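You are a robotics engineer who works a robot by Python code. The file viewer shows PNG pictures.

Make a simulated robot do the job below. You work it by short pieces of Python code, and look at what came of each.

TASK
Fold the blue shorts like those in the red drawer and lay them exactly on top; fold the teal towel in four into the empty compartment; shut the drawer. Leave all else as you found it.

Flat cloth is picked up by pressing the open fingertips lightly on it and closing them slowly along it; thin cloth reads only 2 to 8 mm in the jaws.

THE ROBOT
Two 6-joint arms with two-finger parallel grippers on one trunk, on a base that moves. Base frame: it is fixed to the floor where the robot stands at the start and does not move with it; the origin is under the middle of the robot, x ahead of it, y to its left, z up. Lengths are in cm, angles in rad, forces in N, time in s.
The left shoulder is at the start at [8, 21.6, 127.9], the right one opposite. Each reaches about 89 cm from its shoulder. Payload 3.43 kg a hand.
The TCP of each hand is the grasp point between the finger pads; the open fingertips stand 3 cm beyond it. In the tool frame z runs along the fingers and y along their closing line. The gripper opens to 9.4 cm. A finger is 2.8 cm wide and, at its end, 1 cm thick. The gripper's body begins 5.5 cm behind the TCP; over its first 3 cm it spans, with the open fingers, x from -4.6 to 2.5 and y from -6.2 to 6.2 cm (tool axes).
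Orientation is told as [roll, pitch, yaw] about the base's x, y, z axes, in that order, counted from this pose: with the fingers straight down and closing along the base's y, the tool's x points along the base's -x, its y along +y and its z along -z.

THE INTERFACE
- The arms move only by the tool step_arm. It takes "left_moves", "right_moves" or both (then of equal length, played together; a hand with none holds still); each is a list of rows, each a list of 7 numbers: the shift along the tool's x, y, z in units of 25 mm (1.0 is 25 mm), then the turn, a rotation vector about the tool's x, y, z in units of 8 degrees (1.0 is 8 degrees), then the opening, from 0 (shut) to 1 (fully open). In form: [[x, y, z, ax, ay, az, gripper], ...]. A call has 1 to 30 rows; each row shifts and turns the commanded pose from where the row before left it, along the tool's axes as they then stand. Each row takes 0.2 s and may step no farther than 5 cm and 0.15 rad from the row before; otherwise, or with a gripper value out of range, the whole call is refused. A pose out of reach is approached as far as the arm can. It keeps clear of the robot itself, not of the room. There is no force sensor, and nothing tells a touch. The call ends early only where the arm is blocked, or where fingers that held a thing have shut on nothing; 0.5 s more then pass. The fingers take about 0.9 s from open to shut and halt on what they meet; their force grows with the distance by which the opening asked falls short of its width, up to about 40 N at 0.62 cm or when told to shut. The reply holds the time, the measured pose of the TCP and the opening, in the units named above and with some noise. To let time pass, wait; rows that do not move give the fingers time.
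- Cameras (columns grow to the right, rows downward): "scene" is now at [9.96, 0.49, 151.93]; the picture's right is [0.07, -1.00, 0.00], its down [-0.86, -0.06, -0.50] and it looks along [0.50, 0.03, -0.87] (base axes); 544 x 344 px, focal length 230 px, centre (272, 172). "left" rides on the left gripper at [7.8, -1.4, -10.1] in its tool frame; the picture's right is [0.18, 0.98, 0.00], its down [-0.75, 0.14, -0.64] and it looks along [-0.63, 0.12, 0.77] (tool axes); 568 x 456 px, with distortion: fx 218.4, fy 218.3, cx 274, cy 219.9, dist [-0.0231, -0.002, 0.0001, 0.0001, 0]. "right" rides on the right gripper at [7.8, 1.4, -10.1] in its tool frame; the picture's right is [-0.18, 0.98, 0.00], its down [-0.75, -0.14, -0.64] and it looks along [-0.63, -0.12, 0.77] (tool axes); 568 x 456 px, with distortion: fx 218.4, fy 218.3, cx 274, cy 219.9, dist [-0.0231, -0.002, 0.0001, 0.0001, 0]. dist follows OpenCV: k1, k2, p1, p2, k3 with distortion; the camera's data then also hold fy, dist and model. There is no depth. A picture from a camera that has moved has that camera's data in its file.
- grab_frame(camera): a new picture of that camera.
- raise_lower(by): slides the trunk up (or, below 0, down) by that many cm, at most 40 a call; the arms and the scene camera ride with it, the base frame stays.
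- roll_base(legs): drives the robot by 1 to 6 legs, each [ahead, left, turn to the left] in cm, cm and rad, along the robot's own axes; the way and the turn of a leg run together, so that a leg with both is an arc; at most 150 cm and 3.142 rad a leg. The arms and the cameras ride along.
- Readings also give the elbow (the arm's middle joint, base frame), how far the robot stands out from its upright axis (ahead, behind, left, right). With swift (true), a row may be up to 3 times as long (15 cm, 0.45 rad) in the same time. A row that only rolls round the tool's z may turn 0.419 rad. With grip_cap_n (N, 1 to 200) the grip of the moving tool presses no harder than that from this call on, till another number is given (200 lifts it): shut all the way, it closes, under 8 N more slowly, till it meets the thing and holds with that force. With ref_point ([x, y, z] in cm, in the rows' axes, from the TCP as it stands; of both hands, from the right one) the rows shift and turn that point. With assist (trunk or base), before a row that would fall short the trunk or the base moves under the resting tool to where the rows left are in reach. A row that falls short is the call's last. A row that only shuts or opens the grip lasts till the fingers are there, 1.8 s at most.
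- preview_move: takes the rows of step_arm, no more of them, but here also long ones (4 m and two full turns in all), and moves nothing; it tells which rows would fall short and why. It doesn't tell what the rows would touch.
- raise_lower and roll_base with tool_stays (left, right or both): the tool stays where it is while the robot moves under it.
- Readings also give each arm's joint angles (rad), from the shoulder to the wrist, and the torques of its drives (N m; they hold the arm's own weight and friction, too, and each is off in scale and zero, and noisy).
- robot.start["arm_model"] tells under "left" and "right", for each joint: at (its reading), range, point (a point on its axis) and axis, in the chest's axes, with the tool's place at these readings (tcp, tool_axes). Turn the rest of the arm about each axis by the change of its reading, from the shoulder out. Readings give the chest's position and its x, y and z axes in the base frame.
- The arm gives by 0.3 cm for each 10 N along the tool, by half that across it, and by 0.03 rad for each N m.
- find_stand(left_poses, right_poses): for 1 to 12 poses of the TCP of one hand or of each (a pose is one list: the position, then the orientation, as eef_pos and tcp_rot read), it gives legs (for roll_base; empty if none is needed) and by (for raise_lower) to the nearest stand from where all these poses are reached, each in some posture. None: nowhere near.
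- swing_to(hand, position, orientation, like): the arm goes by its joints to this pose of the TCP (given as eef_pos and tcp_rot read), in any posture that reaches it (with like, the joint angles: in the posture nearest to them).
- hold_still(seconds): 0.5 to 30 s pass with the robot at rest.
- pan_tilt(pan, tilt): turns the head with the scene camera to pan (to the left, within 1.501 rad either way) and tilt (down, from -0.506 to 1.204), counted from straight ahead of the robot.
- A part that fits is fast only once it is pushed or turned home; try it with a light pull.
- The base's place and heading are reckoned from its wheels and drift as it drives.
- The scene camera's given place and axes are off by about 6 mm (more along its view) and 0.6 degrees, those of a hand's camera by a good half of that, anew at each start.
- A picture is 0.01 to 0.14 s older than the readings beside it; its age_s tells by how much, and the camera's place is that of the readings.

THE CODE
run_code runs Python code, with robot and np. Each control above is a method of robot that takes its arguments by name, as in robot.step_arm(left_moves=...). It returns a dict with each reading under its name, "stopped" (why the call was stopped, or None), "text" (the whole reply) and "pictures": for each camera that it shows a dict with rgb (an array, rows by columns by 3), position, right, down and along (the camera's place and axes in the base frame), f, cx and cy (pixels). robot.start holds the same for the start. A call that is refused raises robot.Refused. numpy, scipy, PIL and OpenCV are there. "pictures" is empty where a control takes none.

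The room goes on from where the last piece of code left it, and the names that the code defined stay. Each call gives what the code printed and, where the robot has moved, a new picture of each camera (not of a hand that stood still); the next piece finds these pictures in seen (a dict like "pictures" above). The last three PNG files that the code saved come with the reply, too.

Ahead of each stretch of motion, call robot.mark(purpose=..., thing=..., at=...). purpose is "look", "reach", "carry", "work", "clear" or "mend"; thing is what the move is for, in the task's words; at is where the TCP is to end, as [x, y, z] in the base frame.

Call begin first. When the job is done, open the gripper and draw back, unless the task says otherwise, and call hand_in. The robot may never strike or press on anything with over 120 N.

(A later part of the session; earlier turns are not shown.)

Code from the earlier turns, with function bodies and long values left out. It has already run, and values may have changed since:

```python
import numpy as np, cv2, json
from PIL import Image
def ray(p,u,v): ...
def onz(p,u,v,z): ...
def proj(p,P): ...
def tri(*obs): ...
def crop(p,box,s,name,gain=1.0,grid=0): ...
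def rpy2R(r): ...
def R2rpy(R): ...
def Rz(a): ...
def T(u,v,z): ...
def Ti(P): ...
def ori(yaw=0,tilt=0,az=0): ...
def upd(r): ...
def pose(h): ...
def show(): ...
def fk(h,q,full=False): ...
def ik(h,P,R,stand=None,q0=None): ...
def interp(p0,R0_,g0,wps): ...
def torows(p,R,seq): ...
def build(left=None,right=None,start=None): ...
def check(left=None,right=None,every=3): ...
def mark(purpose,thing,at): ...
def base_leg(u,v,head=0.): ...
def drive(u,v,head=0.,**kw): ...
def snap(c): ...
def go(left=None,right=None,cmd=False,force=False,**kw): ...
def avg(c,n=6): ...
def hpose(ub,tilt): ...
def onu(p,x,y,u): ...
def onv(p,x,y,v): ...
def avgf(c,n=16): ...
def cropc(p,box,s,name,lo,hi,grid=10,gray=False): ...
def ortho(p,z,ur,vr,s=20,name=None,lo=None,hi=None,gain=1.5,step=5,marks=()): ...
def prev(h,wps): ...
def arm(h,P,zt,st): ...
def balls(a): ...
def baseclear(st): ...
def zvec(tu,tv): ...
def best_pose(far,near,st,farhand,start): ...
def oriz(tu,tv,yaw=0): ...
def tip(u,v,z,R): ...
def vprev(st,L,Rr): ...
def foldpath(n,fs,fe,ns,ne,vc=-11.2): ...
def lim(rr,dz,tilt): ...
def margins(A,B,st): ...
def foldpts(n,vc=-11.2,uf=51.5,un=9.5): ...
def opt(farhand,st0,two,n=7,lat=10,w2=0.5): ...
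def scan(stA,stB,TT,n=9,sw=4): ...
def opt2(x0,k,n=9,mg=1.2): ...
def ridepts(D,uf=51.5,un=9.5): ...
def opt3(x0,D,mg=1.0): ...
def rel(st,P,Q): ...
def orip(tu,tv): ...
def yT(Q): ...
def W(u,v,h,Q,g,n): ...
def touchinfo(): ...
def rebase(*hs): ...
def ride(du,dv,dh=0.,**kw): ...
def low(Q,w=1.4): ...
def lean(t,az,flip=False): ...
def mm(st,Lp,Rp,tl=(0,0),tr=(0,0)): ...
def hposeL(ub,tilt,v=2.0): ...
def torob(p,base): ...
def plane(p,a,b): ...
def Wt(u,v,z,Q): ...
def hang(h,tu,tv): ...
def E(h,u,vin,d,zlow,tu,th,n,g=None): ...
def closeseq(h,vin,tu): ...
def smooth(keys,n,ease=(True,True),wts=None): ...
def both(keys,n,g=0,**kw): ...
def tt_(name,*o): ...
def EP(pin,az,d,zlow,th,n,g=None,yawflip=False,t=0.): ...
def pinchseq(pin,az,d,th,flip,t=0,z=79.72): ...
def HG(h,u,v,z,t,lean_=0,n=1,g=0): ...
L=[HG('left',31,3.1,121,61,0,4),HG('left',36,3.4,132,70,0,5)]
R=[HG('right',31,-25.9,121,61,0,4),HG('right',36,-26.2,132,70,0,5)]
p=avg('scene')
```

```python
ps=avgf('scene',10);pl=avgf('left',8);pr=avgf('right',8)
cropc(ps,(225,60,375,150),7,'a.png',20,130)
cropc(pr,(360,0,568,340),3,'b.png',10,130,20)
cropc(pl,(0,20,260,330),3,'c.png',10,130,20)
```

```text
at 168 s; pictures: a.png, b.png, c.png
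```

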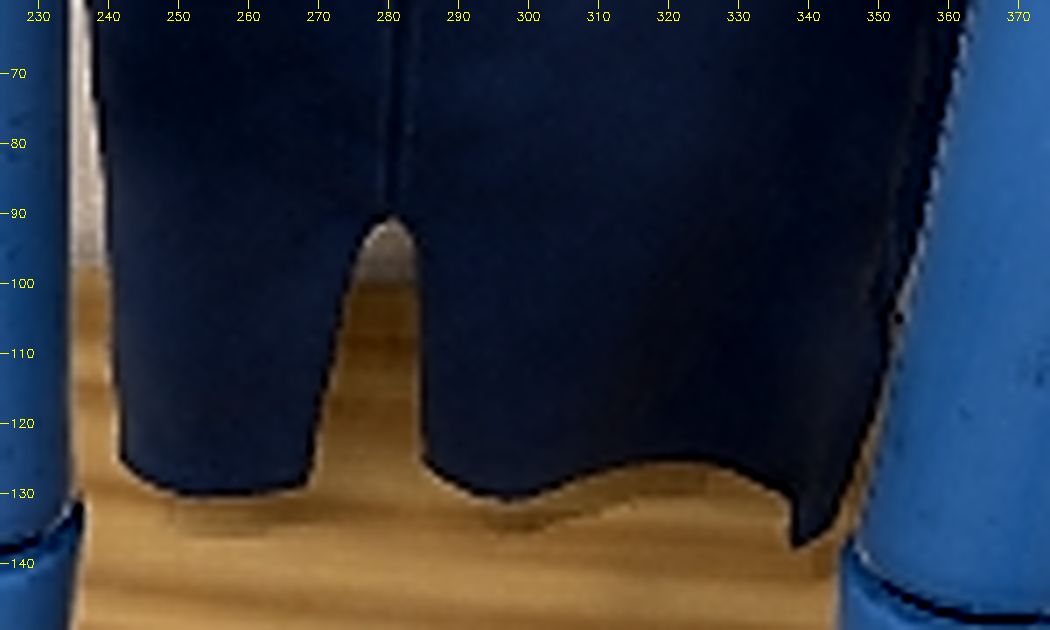

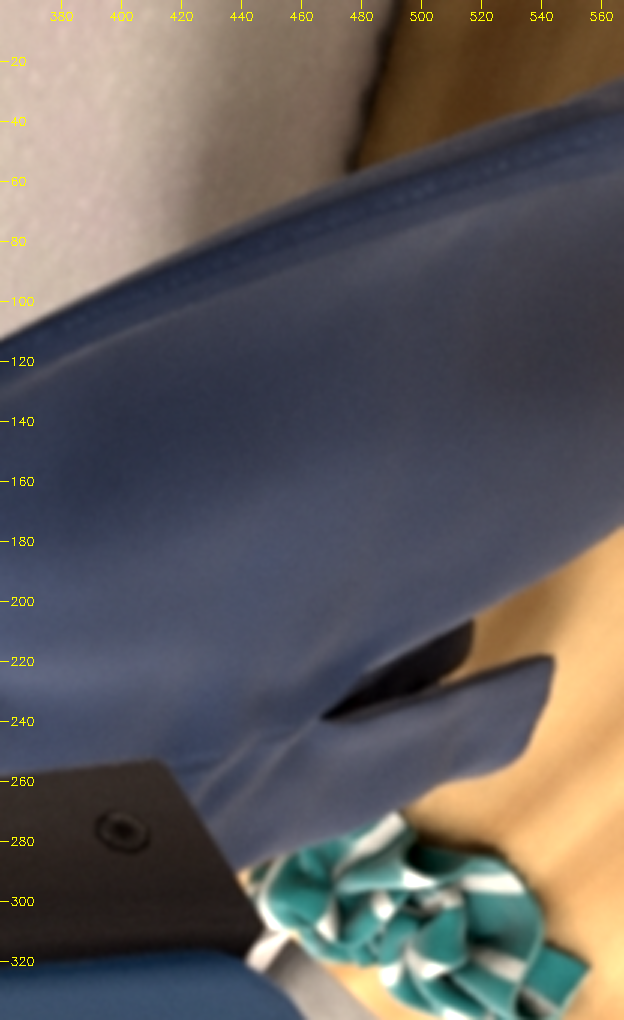

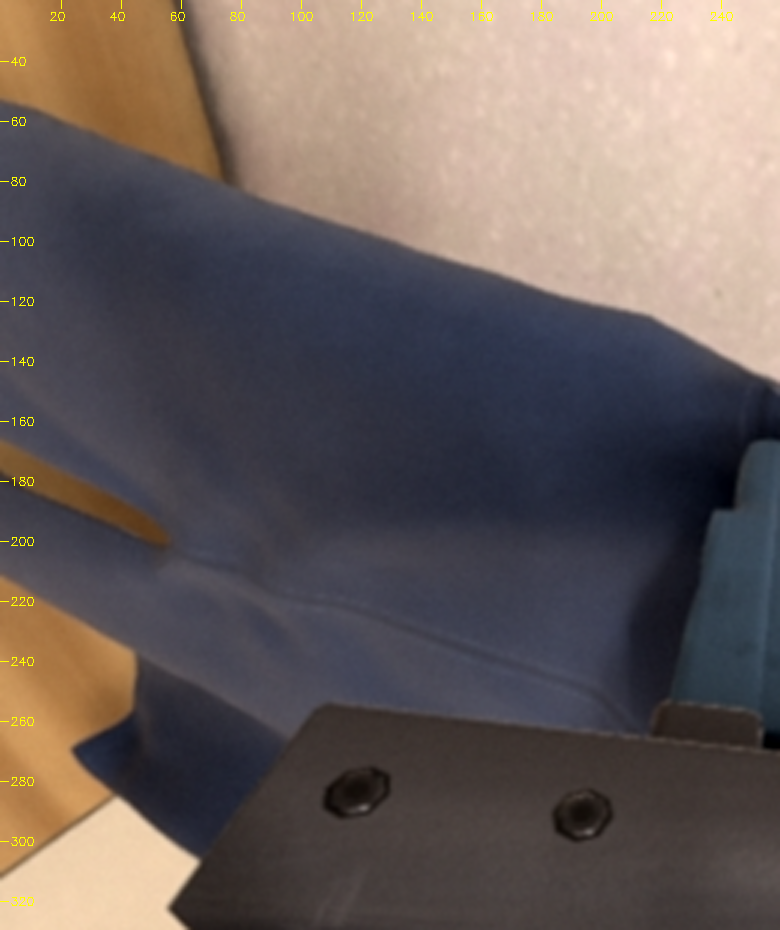

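```python
tt_('R outer corner',(ps,338,138),(pl,24,269))
tt_('crotch',(ps,280,91),(pl,56,201),(pr,466,239))
tt_('L inner hem',(ps,268.5,128.5),(pr,544,219))
for x,y in [(242,125),(250,130),(268.5,128.5),(285,125),(297,131),(322,125),(337,131),(338,138),(344,134)]:
    print((x,y),[Ti(onz(ps,x,y,z)).round(1) for z in (83,85)])
print(Ti(ps['position']))
```

```text
R outer corner [ 32.69 -31.58  87.26] [0.53, 0.53]
crotch [ 35.09  -8.07 106.94] [0.43, 0.48, 0.21]
L inner hem [34.35 -4.15 89.04] [0.19, 0.19]
(242, 125) [array([40.8,  8.2, 83. ]), array([39.1,  7.8, 85. ])]
(250, 130) [array([38.3,  4.4, 83. ]), array([36.6,  4. , 85. ])]
(268.5, 128.5) [array([39.7, -3.5, 83. ]), array([38. , -3.7, 85. ])]
(285, 125) [array([ 42.2, -10.6,  83. ]), array([ 40.4, -10.6,  85. ])]
(297, 131) [array([ 39.2, -15.9,  83. ]), array([ 37.5, -15.7,  85. ])]
(322, 125) [array([ 43.4, -26.8,  83. ]), array([ 41.6, -26.3,  85. ])]
(337, 131) [array([ 40.5, -33.1,  83. ]), array([ 38.8, -32.5,  85. ])]
(338, 138) [array([ 36.7, -33.3,  83. ]), array([ 35.1, -32.7,  85. ])]
(344, 134) [array([ 39.1, -36. ,  83. ]), array([ 37.4, -35.3,  85. ])]
[-26.1   -9.98 160.16]
at 168 s; pictures: none, as the robot has not moved
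```

```python
def hpath(keys,n,vl=3.4,vr=-26.2,**kw):
    L=[];R=[]
    for u,dv,z,t in smooth(keys,n,**kw):
        L.append(HG('left',u,vl+dv,z,t));R.append(HG('right',u,vr+dv,z,t))
    return L,R
mark('carry','blue shorts',T(46,-10,122))
L,R=hpath([(36,0,132,70),(45,-3.5,130.5,70),(51,-5.5,126.5,69),(51.3,-3,124,67),(49.5,1,122.3,65),(46,2,120.3,62)],18,wts=[10,9,6,6,5])
go(L,R,cmd=True)
ps=avgf('scene',6);crop(ps,(200,20,400,170),5,'a.png',1.8,10)
```

```text
off left [-0.21 -0.16  0.17]
  off right [-0.23 -0.09  0.08]
t 171.9 stopped None base [14.39, -16.43, 0.215] baseT [-36.04 -10.54 136.12] out [83.0, 36.0, 35.0, 36.0]
  left T [ 43.14   5.24 121.88] z [ 0.89  0.   -0.47] y [0.47 0.   0.89] w 0.62 elb [ -0.69   8.04 112.5 ] q [-0.115, 0.763, 0.0, 1.559, -0.105, -1.239, -1.48] tq [0.49, 21.14, -0.13, 7.3, -0.36, 1.41, 0.05]
  right T [ 43.12 -24.29 121.79] z [ 0.89  0.   -0.47] y [-0.47 -0.   -0.89] w 0.2 elb [ -0.6  -28.05 112.5 ] q [-0.14, 0.763, 0.0, 1.557, -0.134, -1.239, -1.461] tq [0.38, 23.29, 0.13, 6.96, -0.24, 1.21, -0.04]
at 172 s; pictures: scene, right, left, a.png
```

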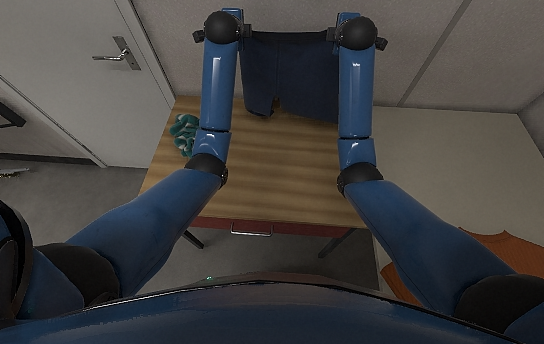

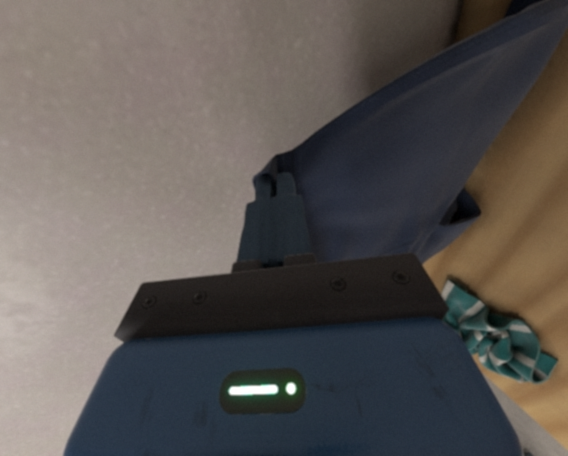

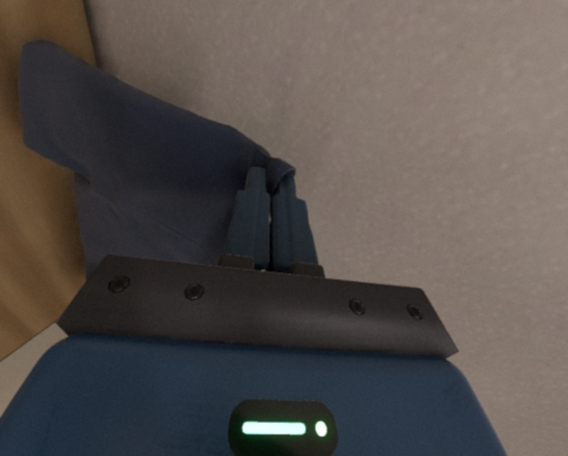

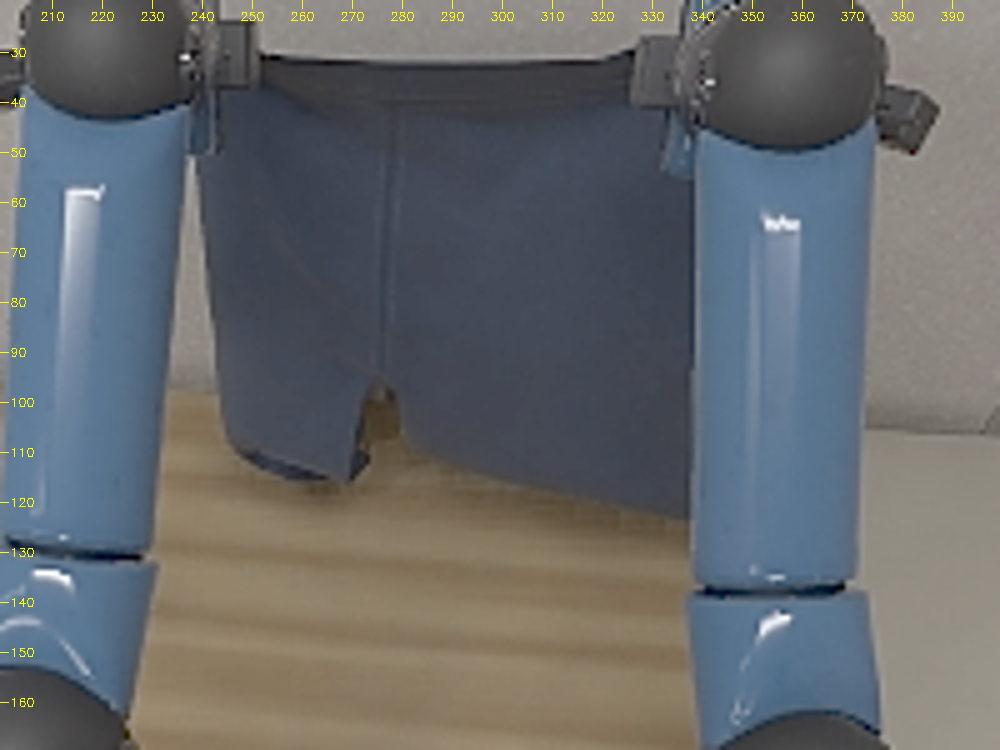

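```python
mark('carry','blue shorts',T(20,-11,101))
L,R=hpath([(46,2,120.3,62),(40,1.5,117,58),(32,0.5,111,53),(22,-0.3,102,47)],11)
go(L,R,cmd=True)
ps=avgf('scene',6);crop(ps,(200,70,400,220),5,'a.png',1.8,10)
```

```text
off left [-0.17 -0.15  0.14]
  off right [-0.3  -0.02  0.06]
t 175.0 stopped None base [14.39, -16.42, 0.215] baseT [-36.07 -10.52 136.12] out [59.0, 36.0, 35.0, 36.0]
  left T [ 19.64   2.95 104.19] z [ 0.74  0.01 -0.68] y [ 0.68 -0.    0.74] w 0.62 elb [-21.27   9.3  100.4 ] q [-0.251, 0.096, 0.0, 2.178, -0.187, -1.464, -1.381] tq [0.39, 10.14, -0.27, 6.97, -0.28, 0.95, -0.02]
  right T [ 19.51 -26.52 104.11] z [ 0.73  0.   -0.68] y [-0.68  0.   -0.73] w 0.2 elb [-21.66 -30.98 100.3 ] q [-0.162, 0.075, 0.0, 2.204, -0.12, -1.464, -1.443] tq [0.4, 11.49, 0.16, 6.65, -0.27, 0.78, -0.05]
at 175 s; pictures: scene, right, left, a.png
```

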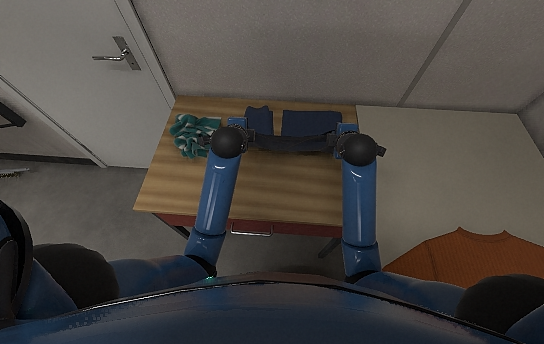

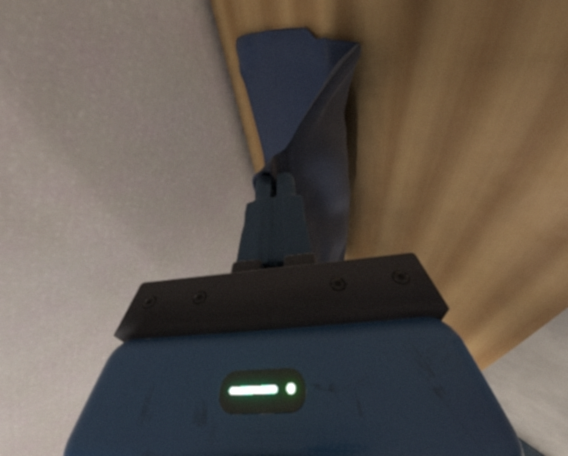

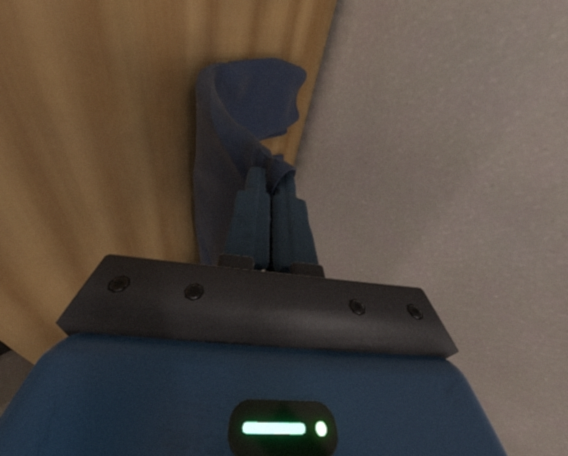

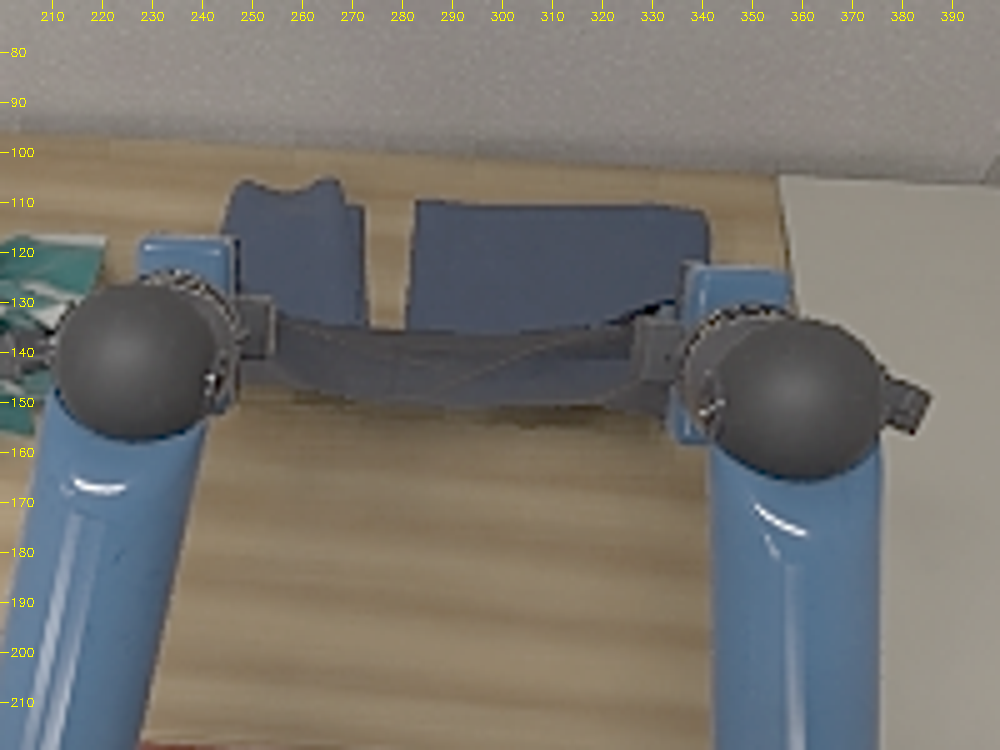

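```python
ortho(ps,80.3,(20,65),(-50,25),12,'b.png')
mark('carry','blue shorts',T(0,-11.5,85))
L,R=hpath([(22,-0.3,102,47),(13,-0.6,93.5,43),(5,-0.8,86.5,42),(0.5,-0.8,83.6,44)],12)
check(L,R,4)
```

```text
left rows 12 max step 3.14 max turn 0.018
   3 [14.23  2.9  98.71] err 0.00 q [-0.29 -0.09  2.22 -0.2  -1.39 -1.33] elb [-27.73  10.95  99.71] wr [ -0.02   2.9  113.45]
   7 [ 4.96  2.62 90.28] err 0.00 q [-0.42 -0.39  2.21 -0.3  -1.15 -1.13] elb [-37.82  15.27 101.26] wr [ -8.77   2.62 105.5 ]
   11 [-1.58  2.6  85.76] err 0.00 q [-0.61 -0.58  2.16 -0.5  -0.97 -0.82] elb [-42.05  20.57 103.81] wr [-15.83   2.6  100.51]
right rows 12 max step 3.14 max turn 0.018
   3 [ 14.23 -26.7   98.71] err 0.00 q [-0.18 -0.11  2.24 -0.13 -1.37 -1.41] elb [-28.38 -32.12  99.7 ] wr [ -0.02 -26.69 113.45]
   7 [  4.96 -26.98  90.28] err 0.00 q [-0.25 -0.43  2.24 -0.19 -1.1  -1.29] elb [-39.48 -35.07 101.7 ] wr [ -8.78 -26.98 105.49]
   11 [ -1.58 -27.    85.76] err 0.00 q [-0.39 -0.63  2.19 -0.36 -0.86 -1.04] elb [-45.1  -39.14 104.77] wr [-15.83 -27.   100.5 ]
every row is in reach
at 175 s; pictures: scene, b.png
```

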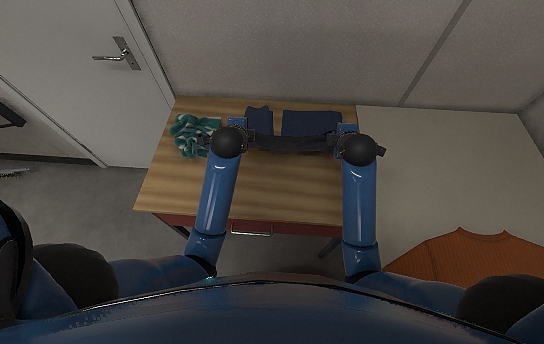

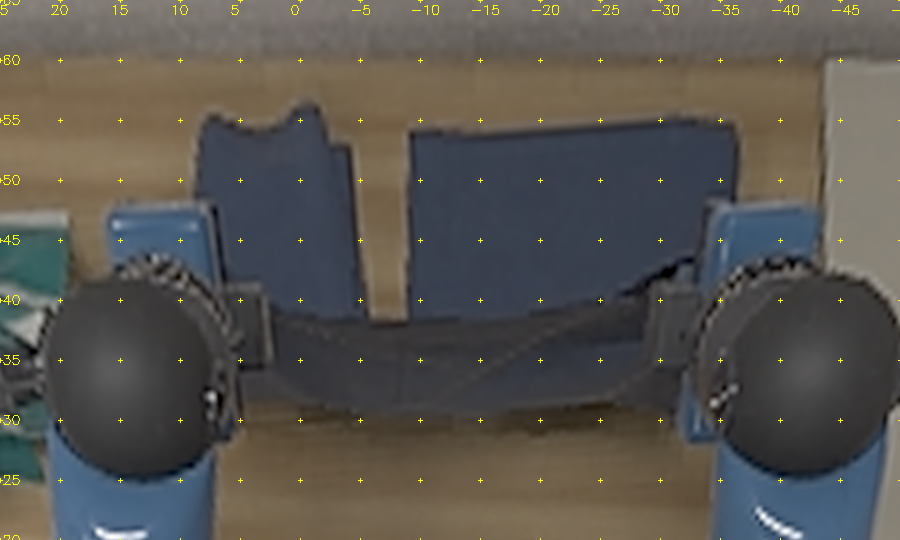

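```python
go(L,R,cmd=True)
ps=avgf('scene',6);ortho(ps,80.3,(-12,62),(-50,25),12,'b.png')
```

```text
t 178.0 stopped None base [14.39, -16.42, 0.215] baseT [-36.11 -10.52 136.12] out [38.0, 36.0, 39.0, 36.0]
  left T [-1.77  2.48 85.86] z [ 0.69  0.   -0.72] y [ 0.72 -0.    0.69] w 0.59 elb [-41.95  20.79 103.8 ] q [-0.62, -0.583, 0.0, 2.169, -0.503, -0.983, -0.806] tq [0.98, -1.04, -0.28, 7.77, -0.46, 0.56, -0.06]
  right T [ -1.76 -27.06  85.82] z [ 0.69  0.   -0.72] y [-0.72 -0.   -0.69] w 0.2 elb [-45.25 -39.21 104.8 ] q [-0.387, -0.639, 0.0, 2.194, -0.356, -0.86, -1.045] tq [-0.45, -1.27, 0.3, 7.2, -0.45, 0.61, 0.03]
at 178 s; pictures: scene, right, left, b.png
```

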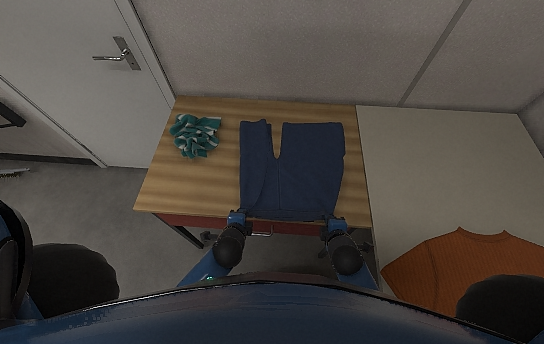

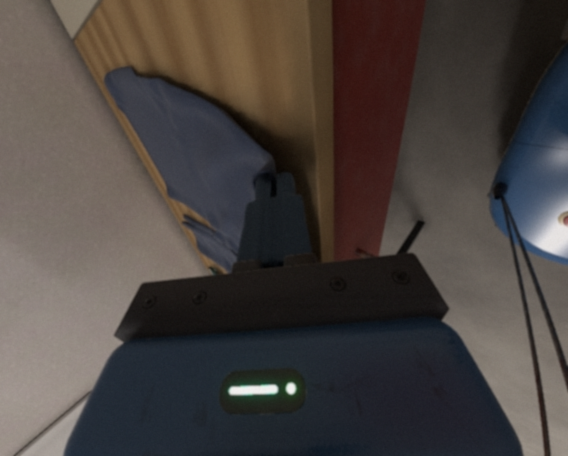

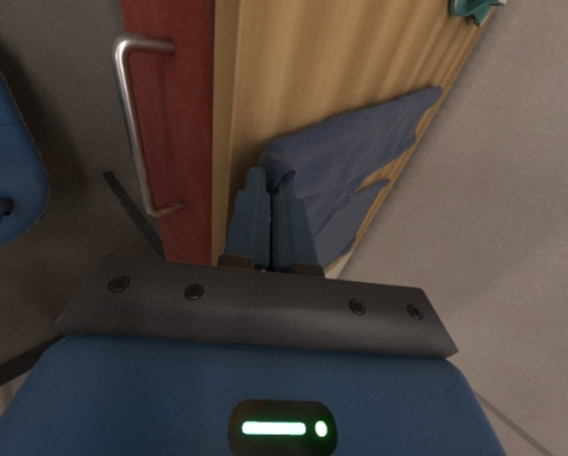

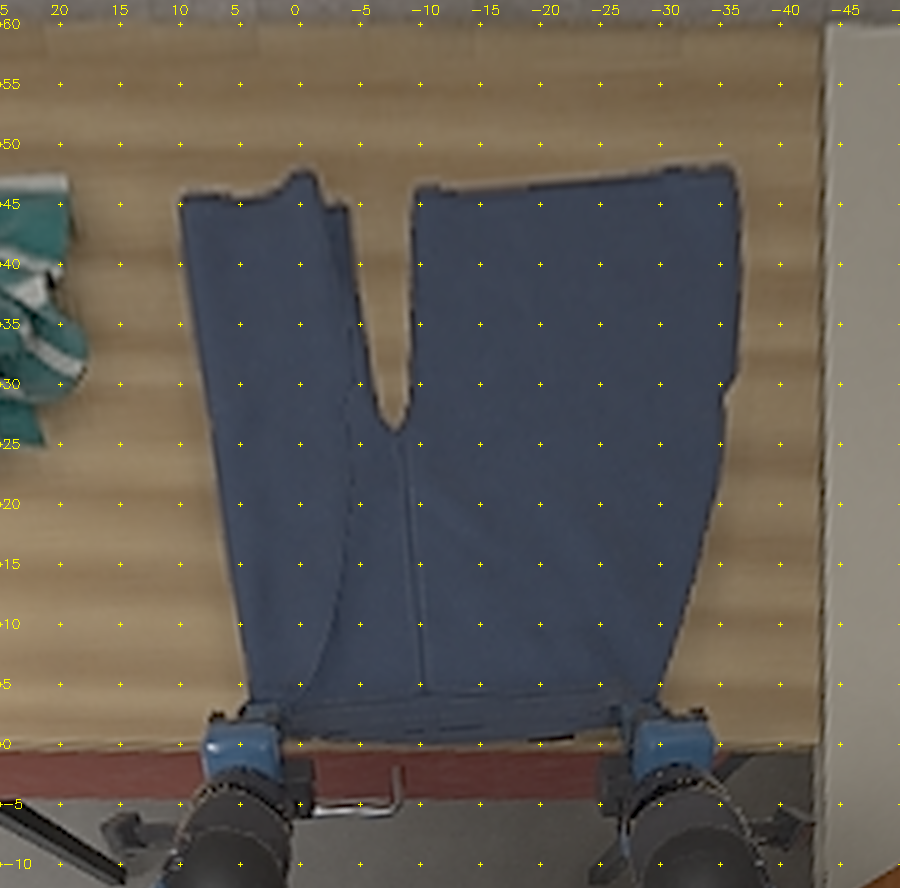

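```python
ps=avgf('scene',24);pr=avgf('right',16);pl=avgf('left',16)
cropc(ps,(300,110,360,180),12,'a.png',25,95)
cropc(pr,(90,50,290,260),5,'b.png',30,130,20)
cropc(pl,(240,70,460,280),4.5,'c.png',30,130,20)
```

```text
at 178 s; pictures: a.png, b.png, c.png
```

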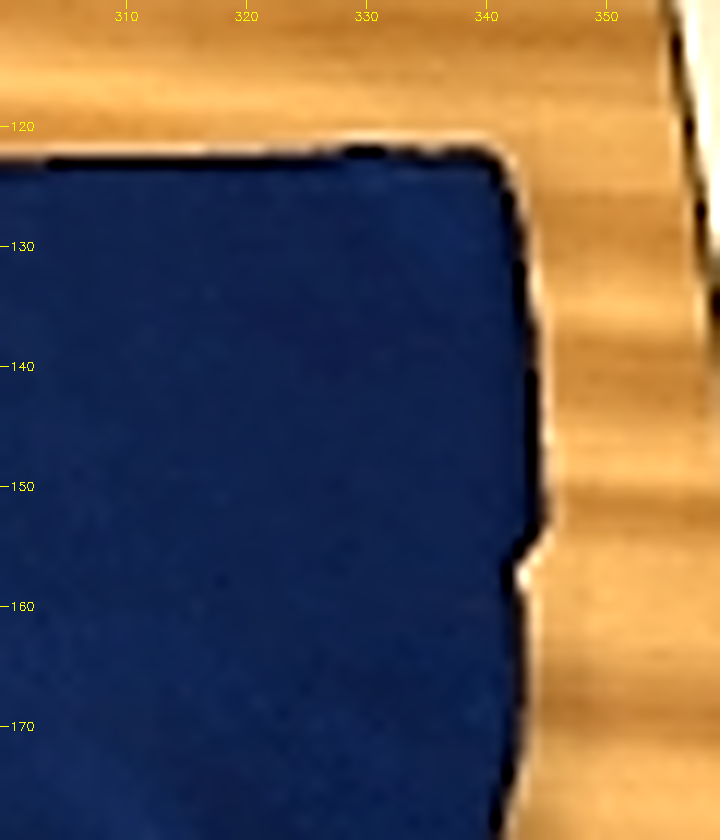

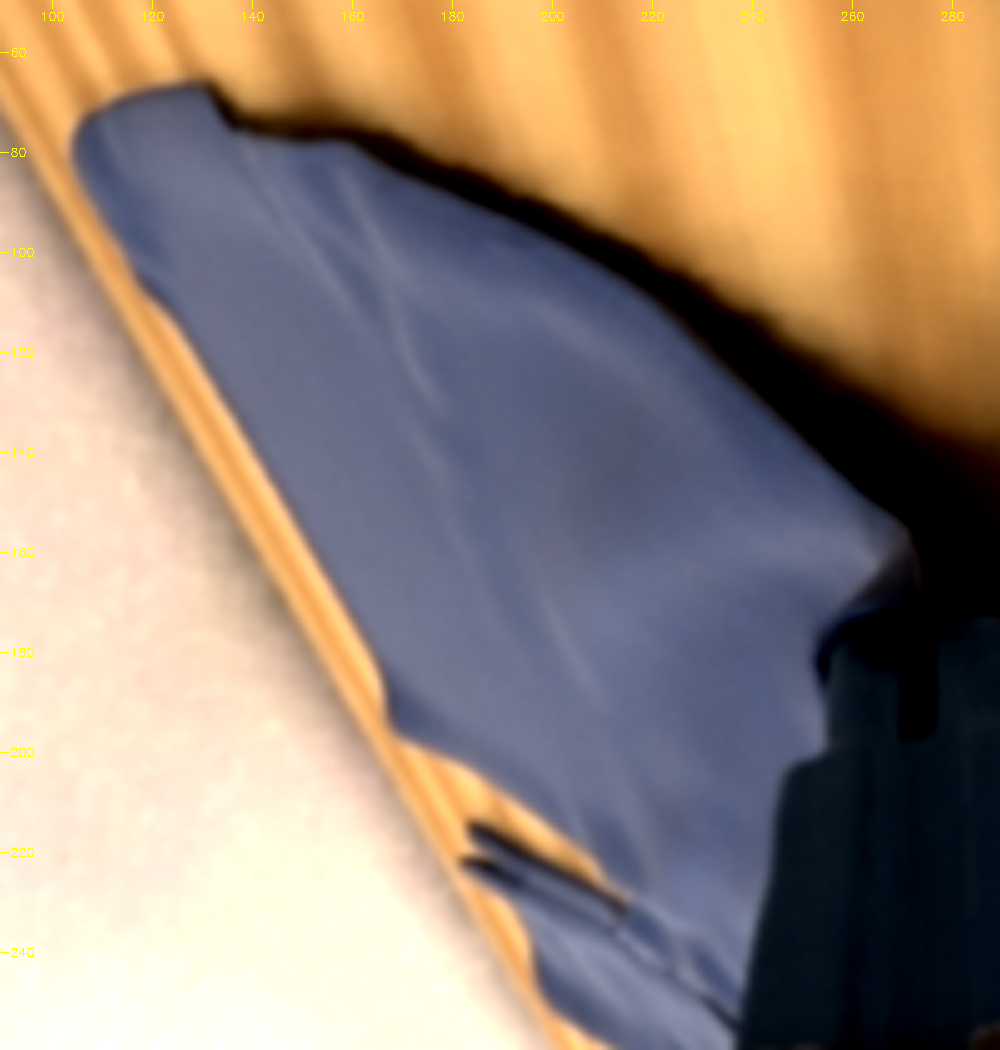

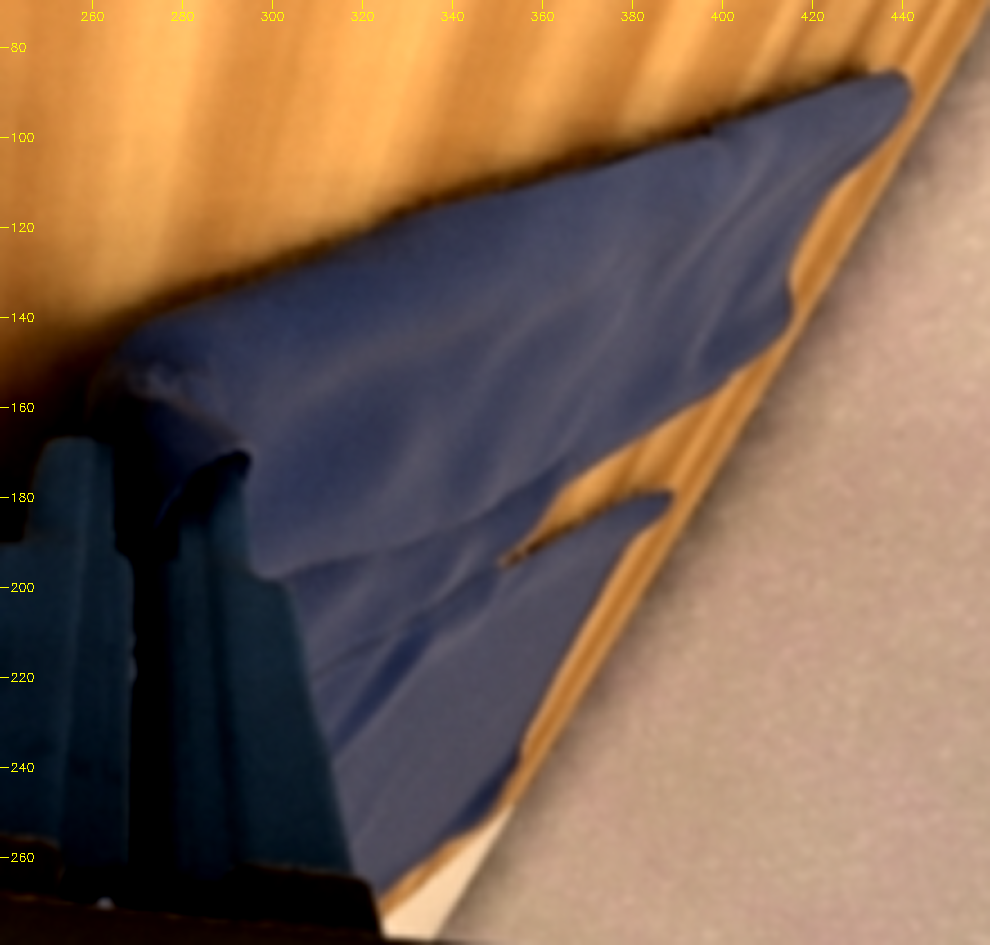

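```python
mark('carry','blue shorts',T(-5,-11,83.5))
L=[HG('left',-1.3,3.2,82.6,43,0,2),HG('left',-2.9,3.7,81.4,42,0,3)]
R=[HG('right',-1.7,-26.4,82.6,43,0,2),HG('right',-3.6,-25.9,81.4,42,0,3)]
L2=[HG('left',-3.2,3.7,81.6,42,0,3,0.28),HG('left',-5.2,4.5,84.5,38,0,2,0.3),HG('left',-5.5,6,90,34,0,3,0.3)]
R2=[HG('right',-3.9,-25.9,81.6,42,0,3,0.28),HG('right',-5.9,-26,84.5,38,0,2,0.3),HG('right',-6,-26,90,34,0,3,0.3)]
check(L+L2,R+R2,4)
```

```text
left rows 13 max step 1.94 max turn 0.035
   3 [-4.39  3.53 84.02] err 0.00 q [-0.65 -0.65  2.15 -0.52 -0.94 -0.74] elb [-43.32  22.42 104.98] wr [-18.19   3.53  99.17]
   7 [-5.21  3.7  83.83] err 0.00 q [-0.68 -0.67  2.15 -0.54 -0.95 -0.7 ] elb [-43.48  23.17 105.35] wr [-18.93   3.7   99.06]
   11 [-7.13  5.5  90.61] err 0.00 q [-0.55 -0.72  2.43 -0.33 -1.19 -0.99] elb [-46.34  22.02 106.49] wr [-18.99   5.5  107.34]
   12 [-7.18  6.   92.49] err 0.00 q [-0.49 -0.71  2.5  -0.28 -1.26 -1.07] elb [-46.75  20.89 106.35] wr [-18.64   6.   109.48]
right rows 13 max step 1.87 max turn 0.035
   3 [ -4.99 -26.07  84.02] err 0.00 q [-0.57 -0.69  2.17 -0.49 -0.89 -0.8 ] elb [-45.04 -43.06 105.86] wr [-18.8  -26.06  99.17]
   7 [ -5.91 -25.9   83.83] err 0.00 q [-0.63 -0.71  2.17 -0.53 -0.9  -0.73] elb [-44.78 -44.3  106.2 ] wr [-19.63 -25.9   99.06]
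   11 [ -7.7  -26.    90.61] err 0.00 q [-0.62 -0.74  2.44 -0.37 -1.2  -0.91] elb [-45.58 -44.58 106.78] wr [-19.56 -26.   107.33]
   12 [ -7.68 -26.    92.49] err 0.00 q [-0.59 -0.72  2.5  -0.33 -1.29 -0.96] elb [-45.46 -43.91 106.43] wr [-19.15 -26.   109.48]
every row is in reach
at 178 s; pictures: scene
```

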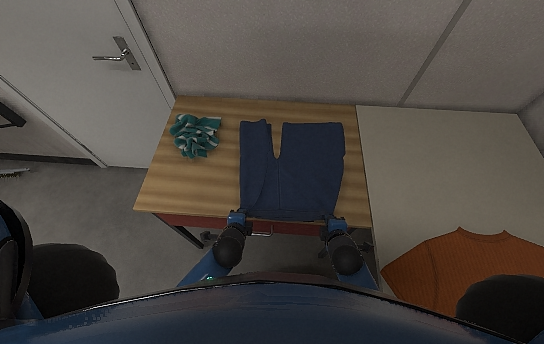

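```python
go(L,R,cmd=True)
mark('clear','blue shorts',T(-7.2,-11,87))
go(L2[:2],R2[:2],cmd=True)
ps=avgf('scene',12);ortho(ps,80.3,(-12,52),(-45,18),15,'b.png')
```

```text
t 179.6 stopped None base [14.39, -16.42, 0.215] baseT [-36.09 -10.52 136.12] out [34.0, 36.0, 41.0, 41.0]
  left T [-5.1   3.63 83.74] z [ 0.67  0.   -0.74] y [0.74 0.   0.67] w 0.62 elb [-43.4   23.14 105.3 ] q [-0.679, -0.663, 0.0, 2.15, -0.545, -0.944, -0.696] tq [-0.3, -3.57, -0.25, 7.06, -0.5, 0.47, 0.05]
  right T [ -5.79 -26.    83.67] z [ 0.67  0.   -0.74] y [-0.74 -0.   -0.67] w 0.2 elb [-44.94 -44.08 106.2 ] q [-0.614, -0.707, 0.0, 2.164, -0.522, -0.894, -0.738] tq [0.46, -2.52, 0.08, 7.29, -0.37, 0.31, -0.05]
  off left [-0.22 -0.1   0.12]
t 181.1 stopped None base [14.39, -16.42, 0.215] baseT [-36.08 -10.5  136.12] out [33.0, 36.0, 43.0, 43.0]
  left T [-7.27  4.4  86.98] z [ 0.62 -0.   -0.78] y [0.78 0.   0.62] w 2.88 elb [-44.66  24.43 106.5 ] q [-0.688, -0.723, 0.0, 2.302, -0.461, -1.075, -0.771] tq [-0.16, -3.48, -0.06, 7.24, -0.58, 0.69, 0.04]
  right T [ -7.99 -26.05  86.87] z [ 0.62  0.   -0.79] y [-0.79  0.   -0.62] w 2.72 elb [-45.34 -45.94 107.3 ] q [-0.672, -0.759, 0.0, 2.313, -0.457, -1.051, -0.766] tq [0.27, -3.29, 0.07, 7.17, -0.48, 0.58, -0.03]
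at 182 s; pictures: scene, right, left, b.png
```

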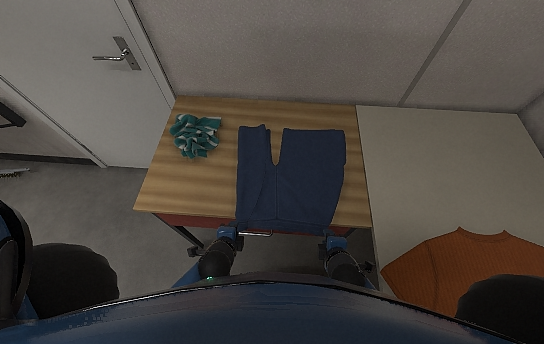

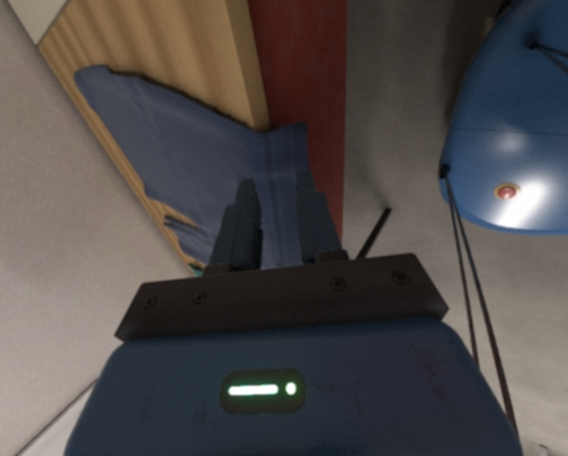

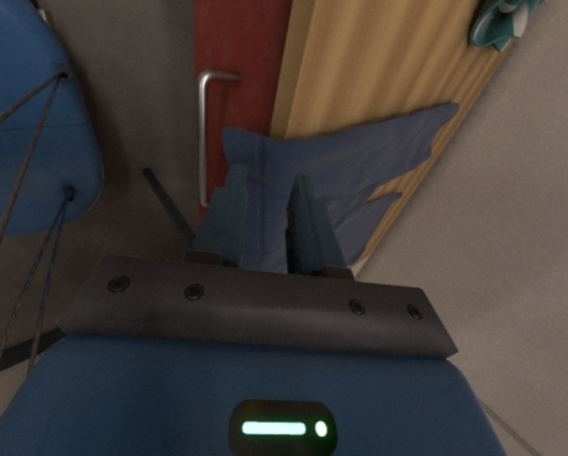

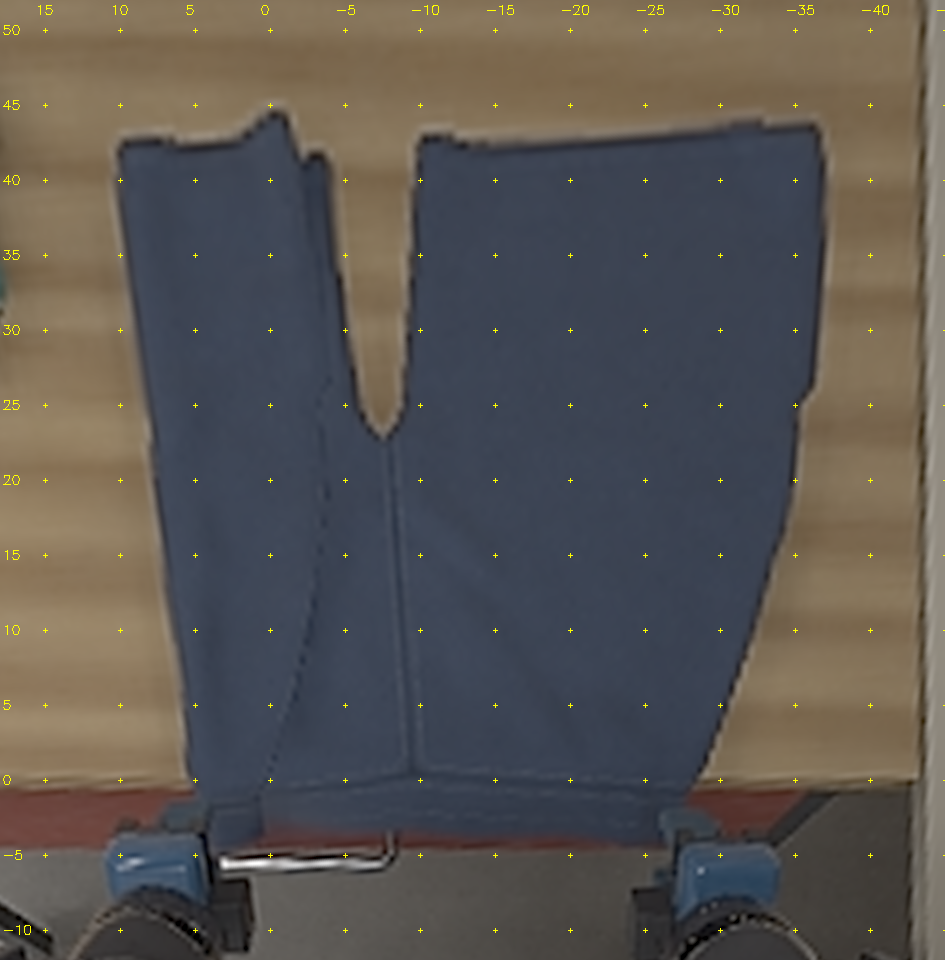

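```python
ps=avgf('scene',24);pr=avgf('right',16);pl=avgf('left',16)
cropc(ps,(222,195,350,245),9,'a.png',25,95)
cropc(pr,(190,90,370,280),5,'b.png',20,120,20)
cropc(pl,(180,90,400,280),5,'c.png',20,120,20)
```

```text
at 183 s; pictures: a.png, b.png, c.png
```

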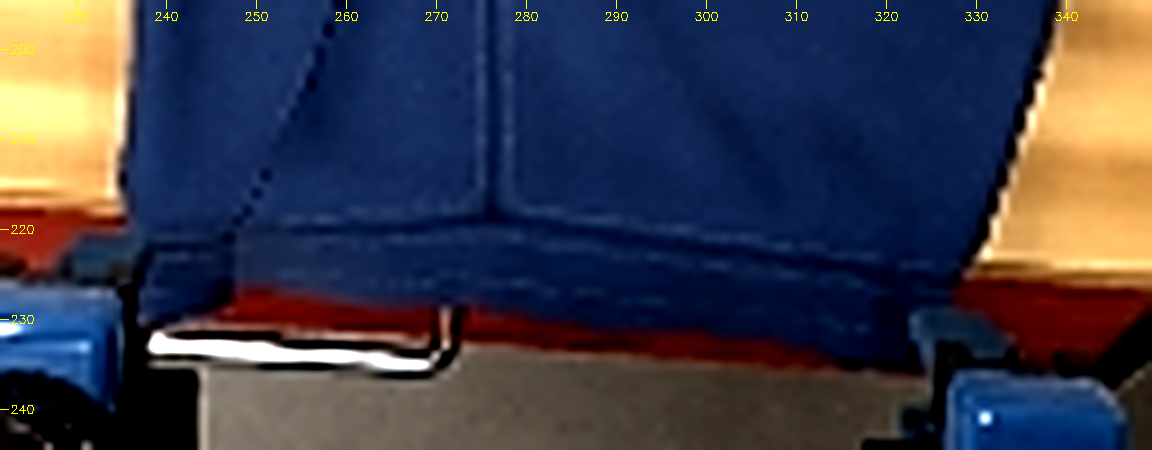

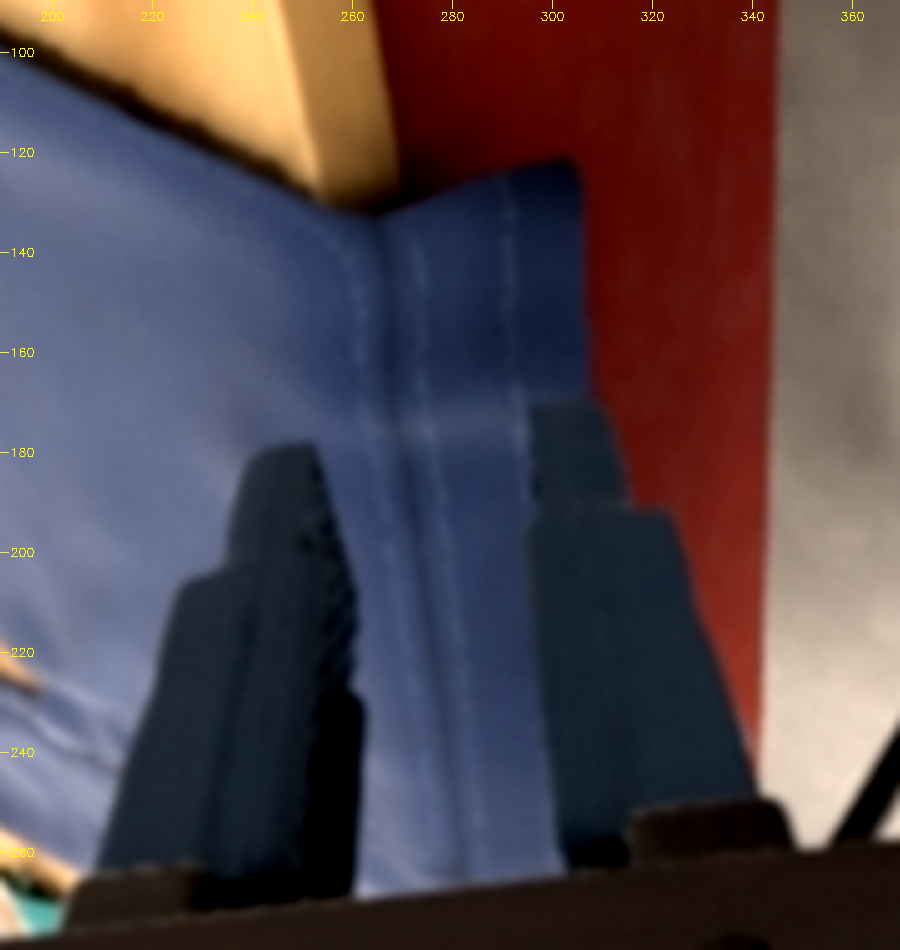

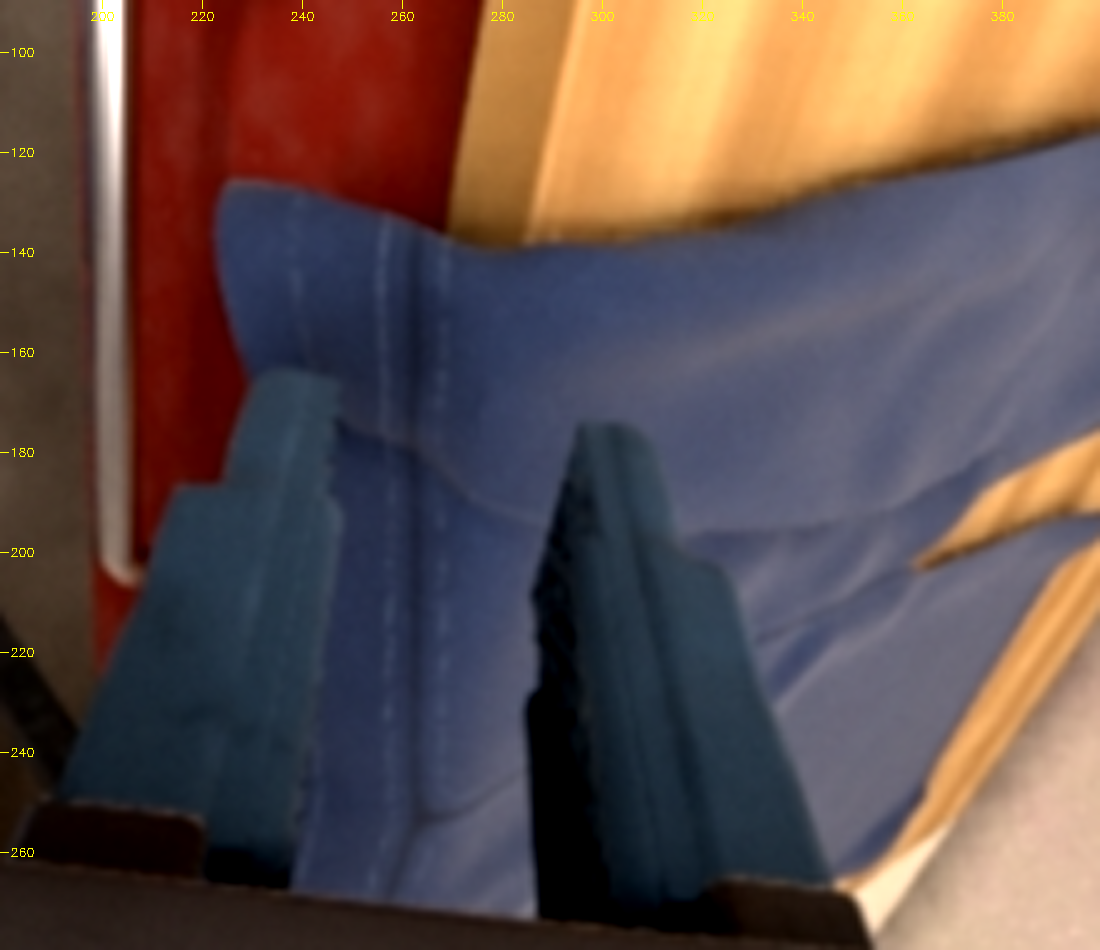

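```python
tt_('R corner',(pr,304,122),(ps,326,236))
tt_('R seam',(pr,266,133),(ps,328.5,227))
tt_('L fold end',(pl,225,127),(ps,236.5,231))
tt_('L seam',(pl,262,135),(ps,236.3,221.5))
tt_('flap seam',(pl,261,180),(ps,247.3,221))
tt_('centre seam',(pl,263,256),(ps,276.3,218.5))
print('table edge from hand cams',Ti(onz(pr,248,100,80)),Ti(onz(pl,290,110,80)), 'lower edge',onu(pr,266,100,0),onu(pl,273,110,0))
for x,y in [(270,187),(285,194),(320,196),(350,193),(365,187),(378,178)]: print(Ti(onz(pl,x,y,80.6)).round(1))
a=ortho(pl,80.5,(-4,48),(-14,14),18,None,20,120);b=ortho(ps,80.5,(-4,48),(-14,14),18,None,25,95)
Image.fromarray(np.hstack([a,b])).save('a.png')
```

```text
R corner [ -3.59 -27.75  76.55] [0.19, 0.19]
R seam [ -1.32 -27.92  79.62] [0.42, 0.42]
L fold end [-3.78  4.89 74.94] [0.18, 0.18]
L seam [-1.02  4.96 77.39] [0.31, 0.31]
flap seam [-1.08  0.71 78.66] [0.46, 0.46]
centre seam [-0.27 -9.76 80.89] [0.59, 0.59]
table edge from hand cams [ -0.88 -30.52  80.  ] [-0.93  7.89 80.  ] lower edge [ -0.   -29.68  76.87] [ 0.    6.92 76.81]
[-2.   1.  80.6]
[ 0.5 -0.5 80.6]
[ 7.3 -2.6 80.6]
[15.5 -4.3 80.6]
[20.  -4.2 80.6]
[23.4 -3.1 80.6]
at 183 s; pictures: a.png
```

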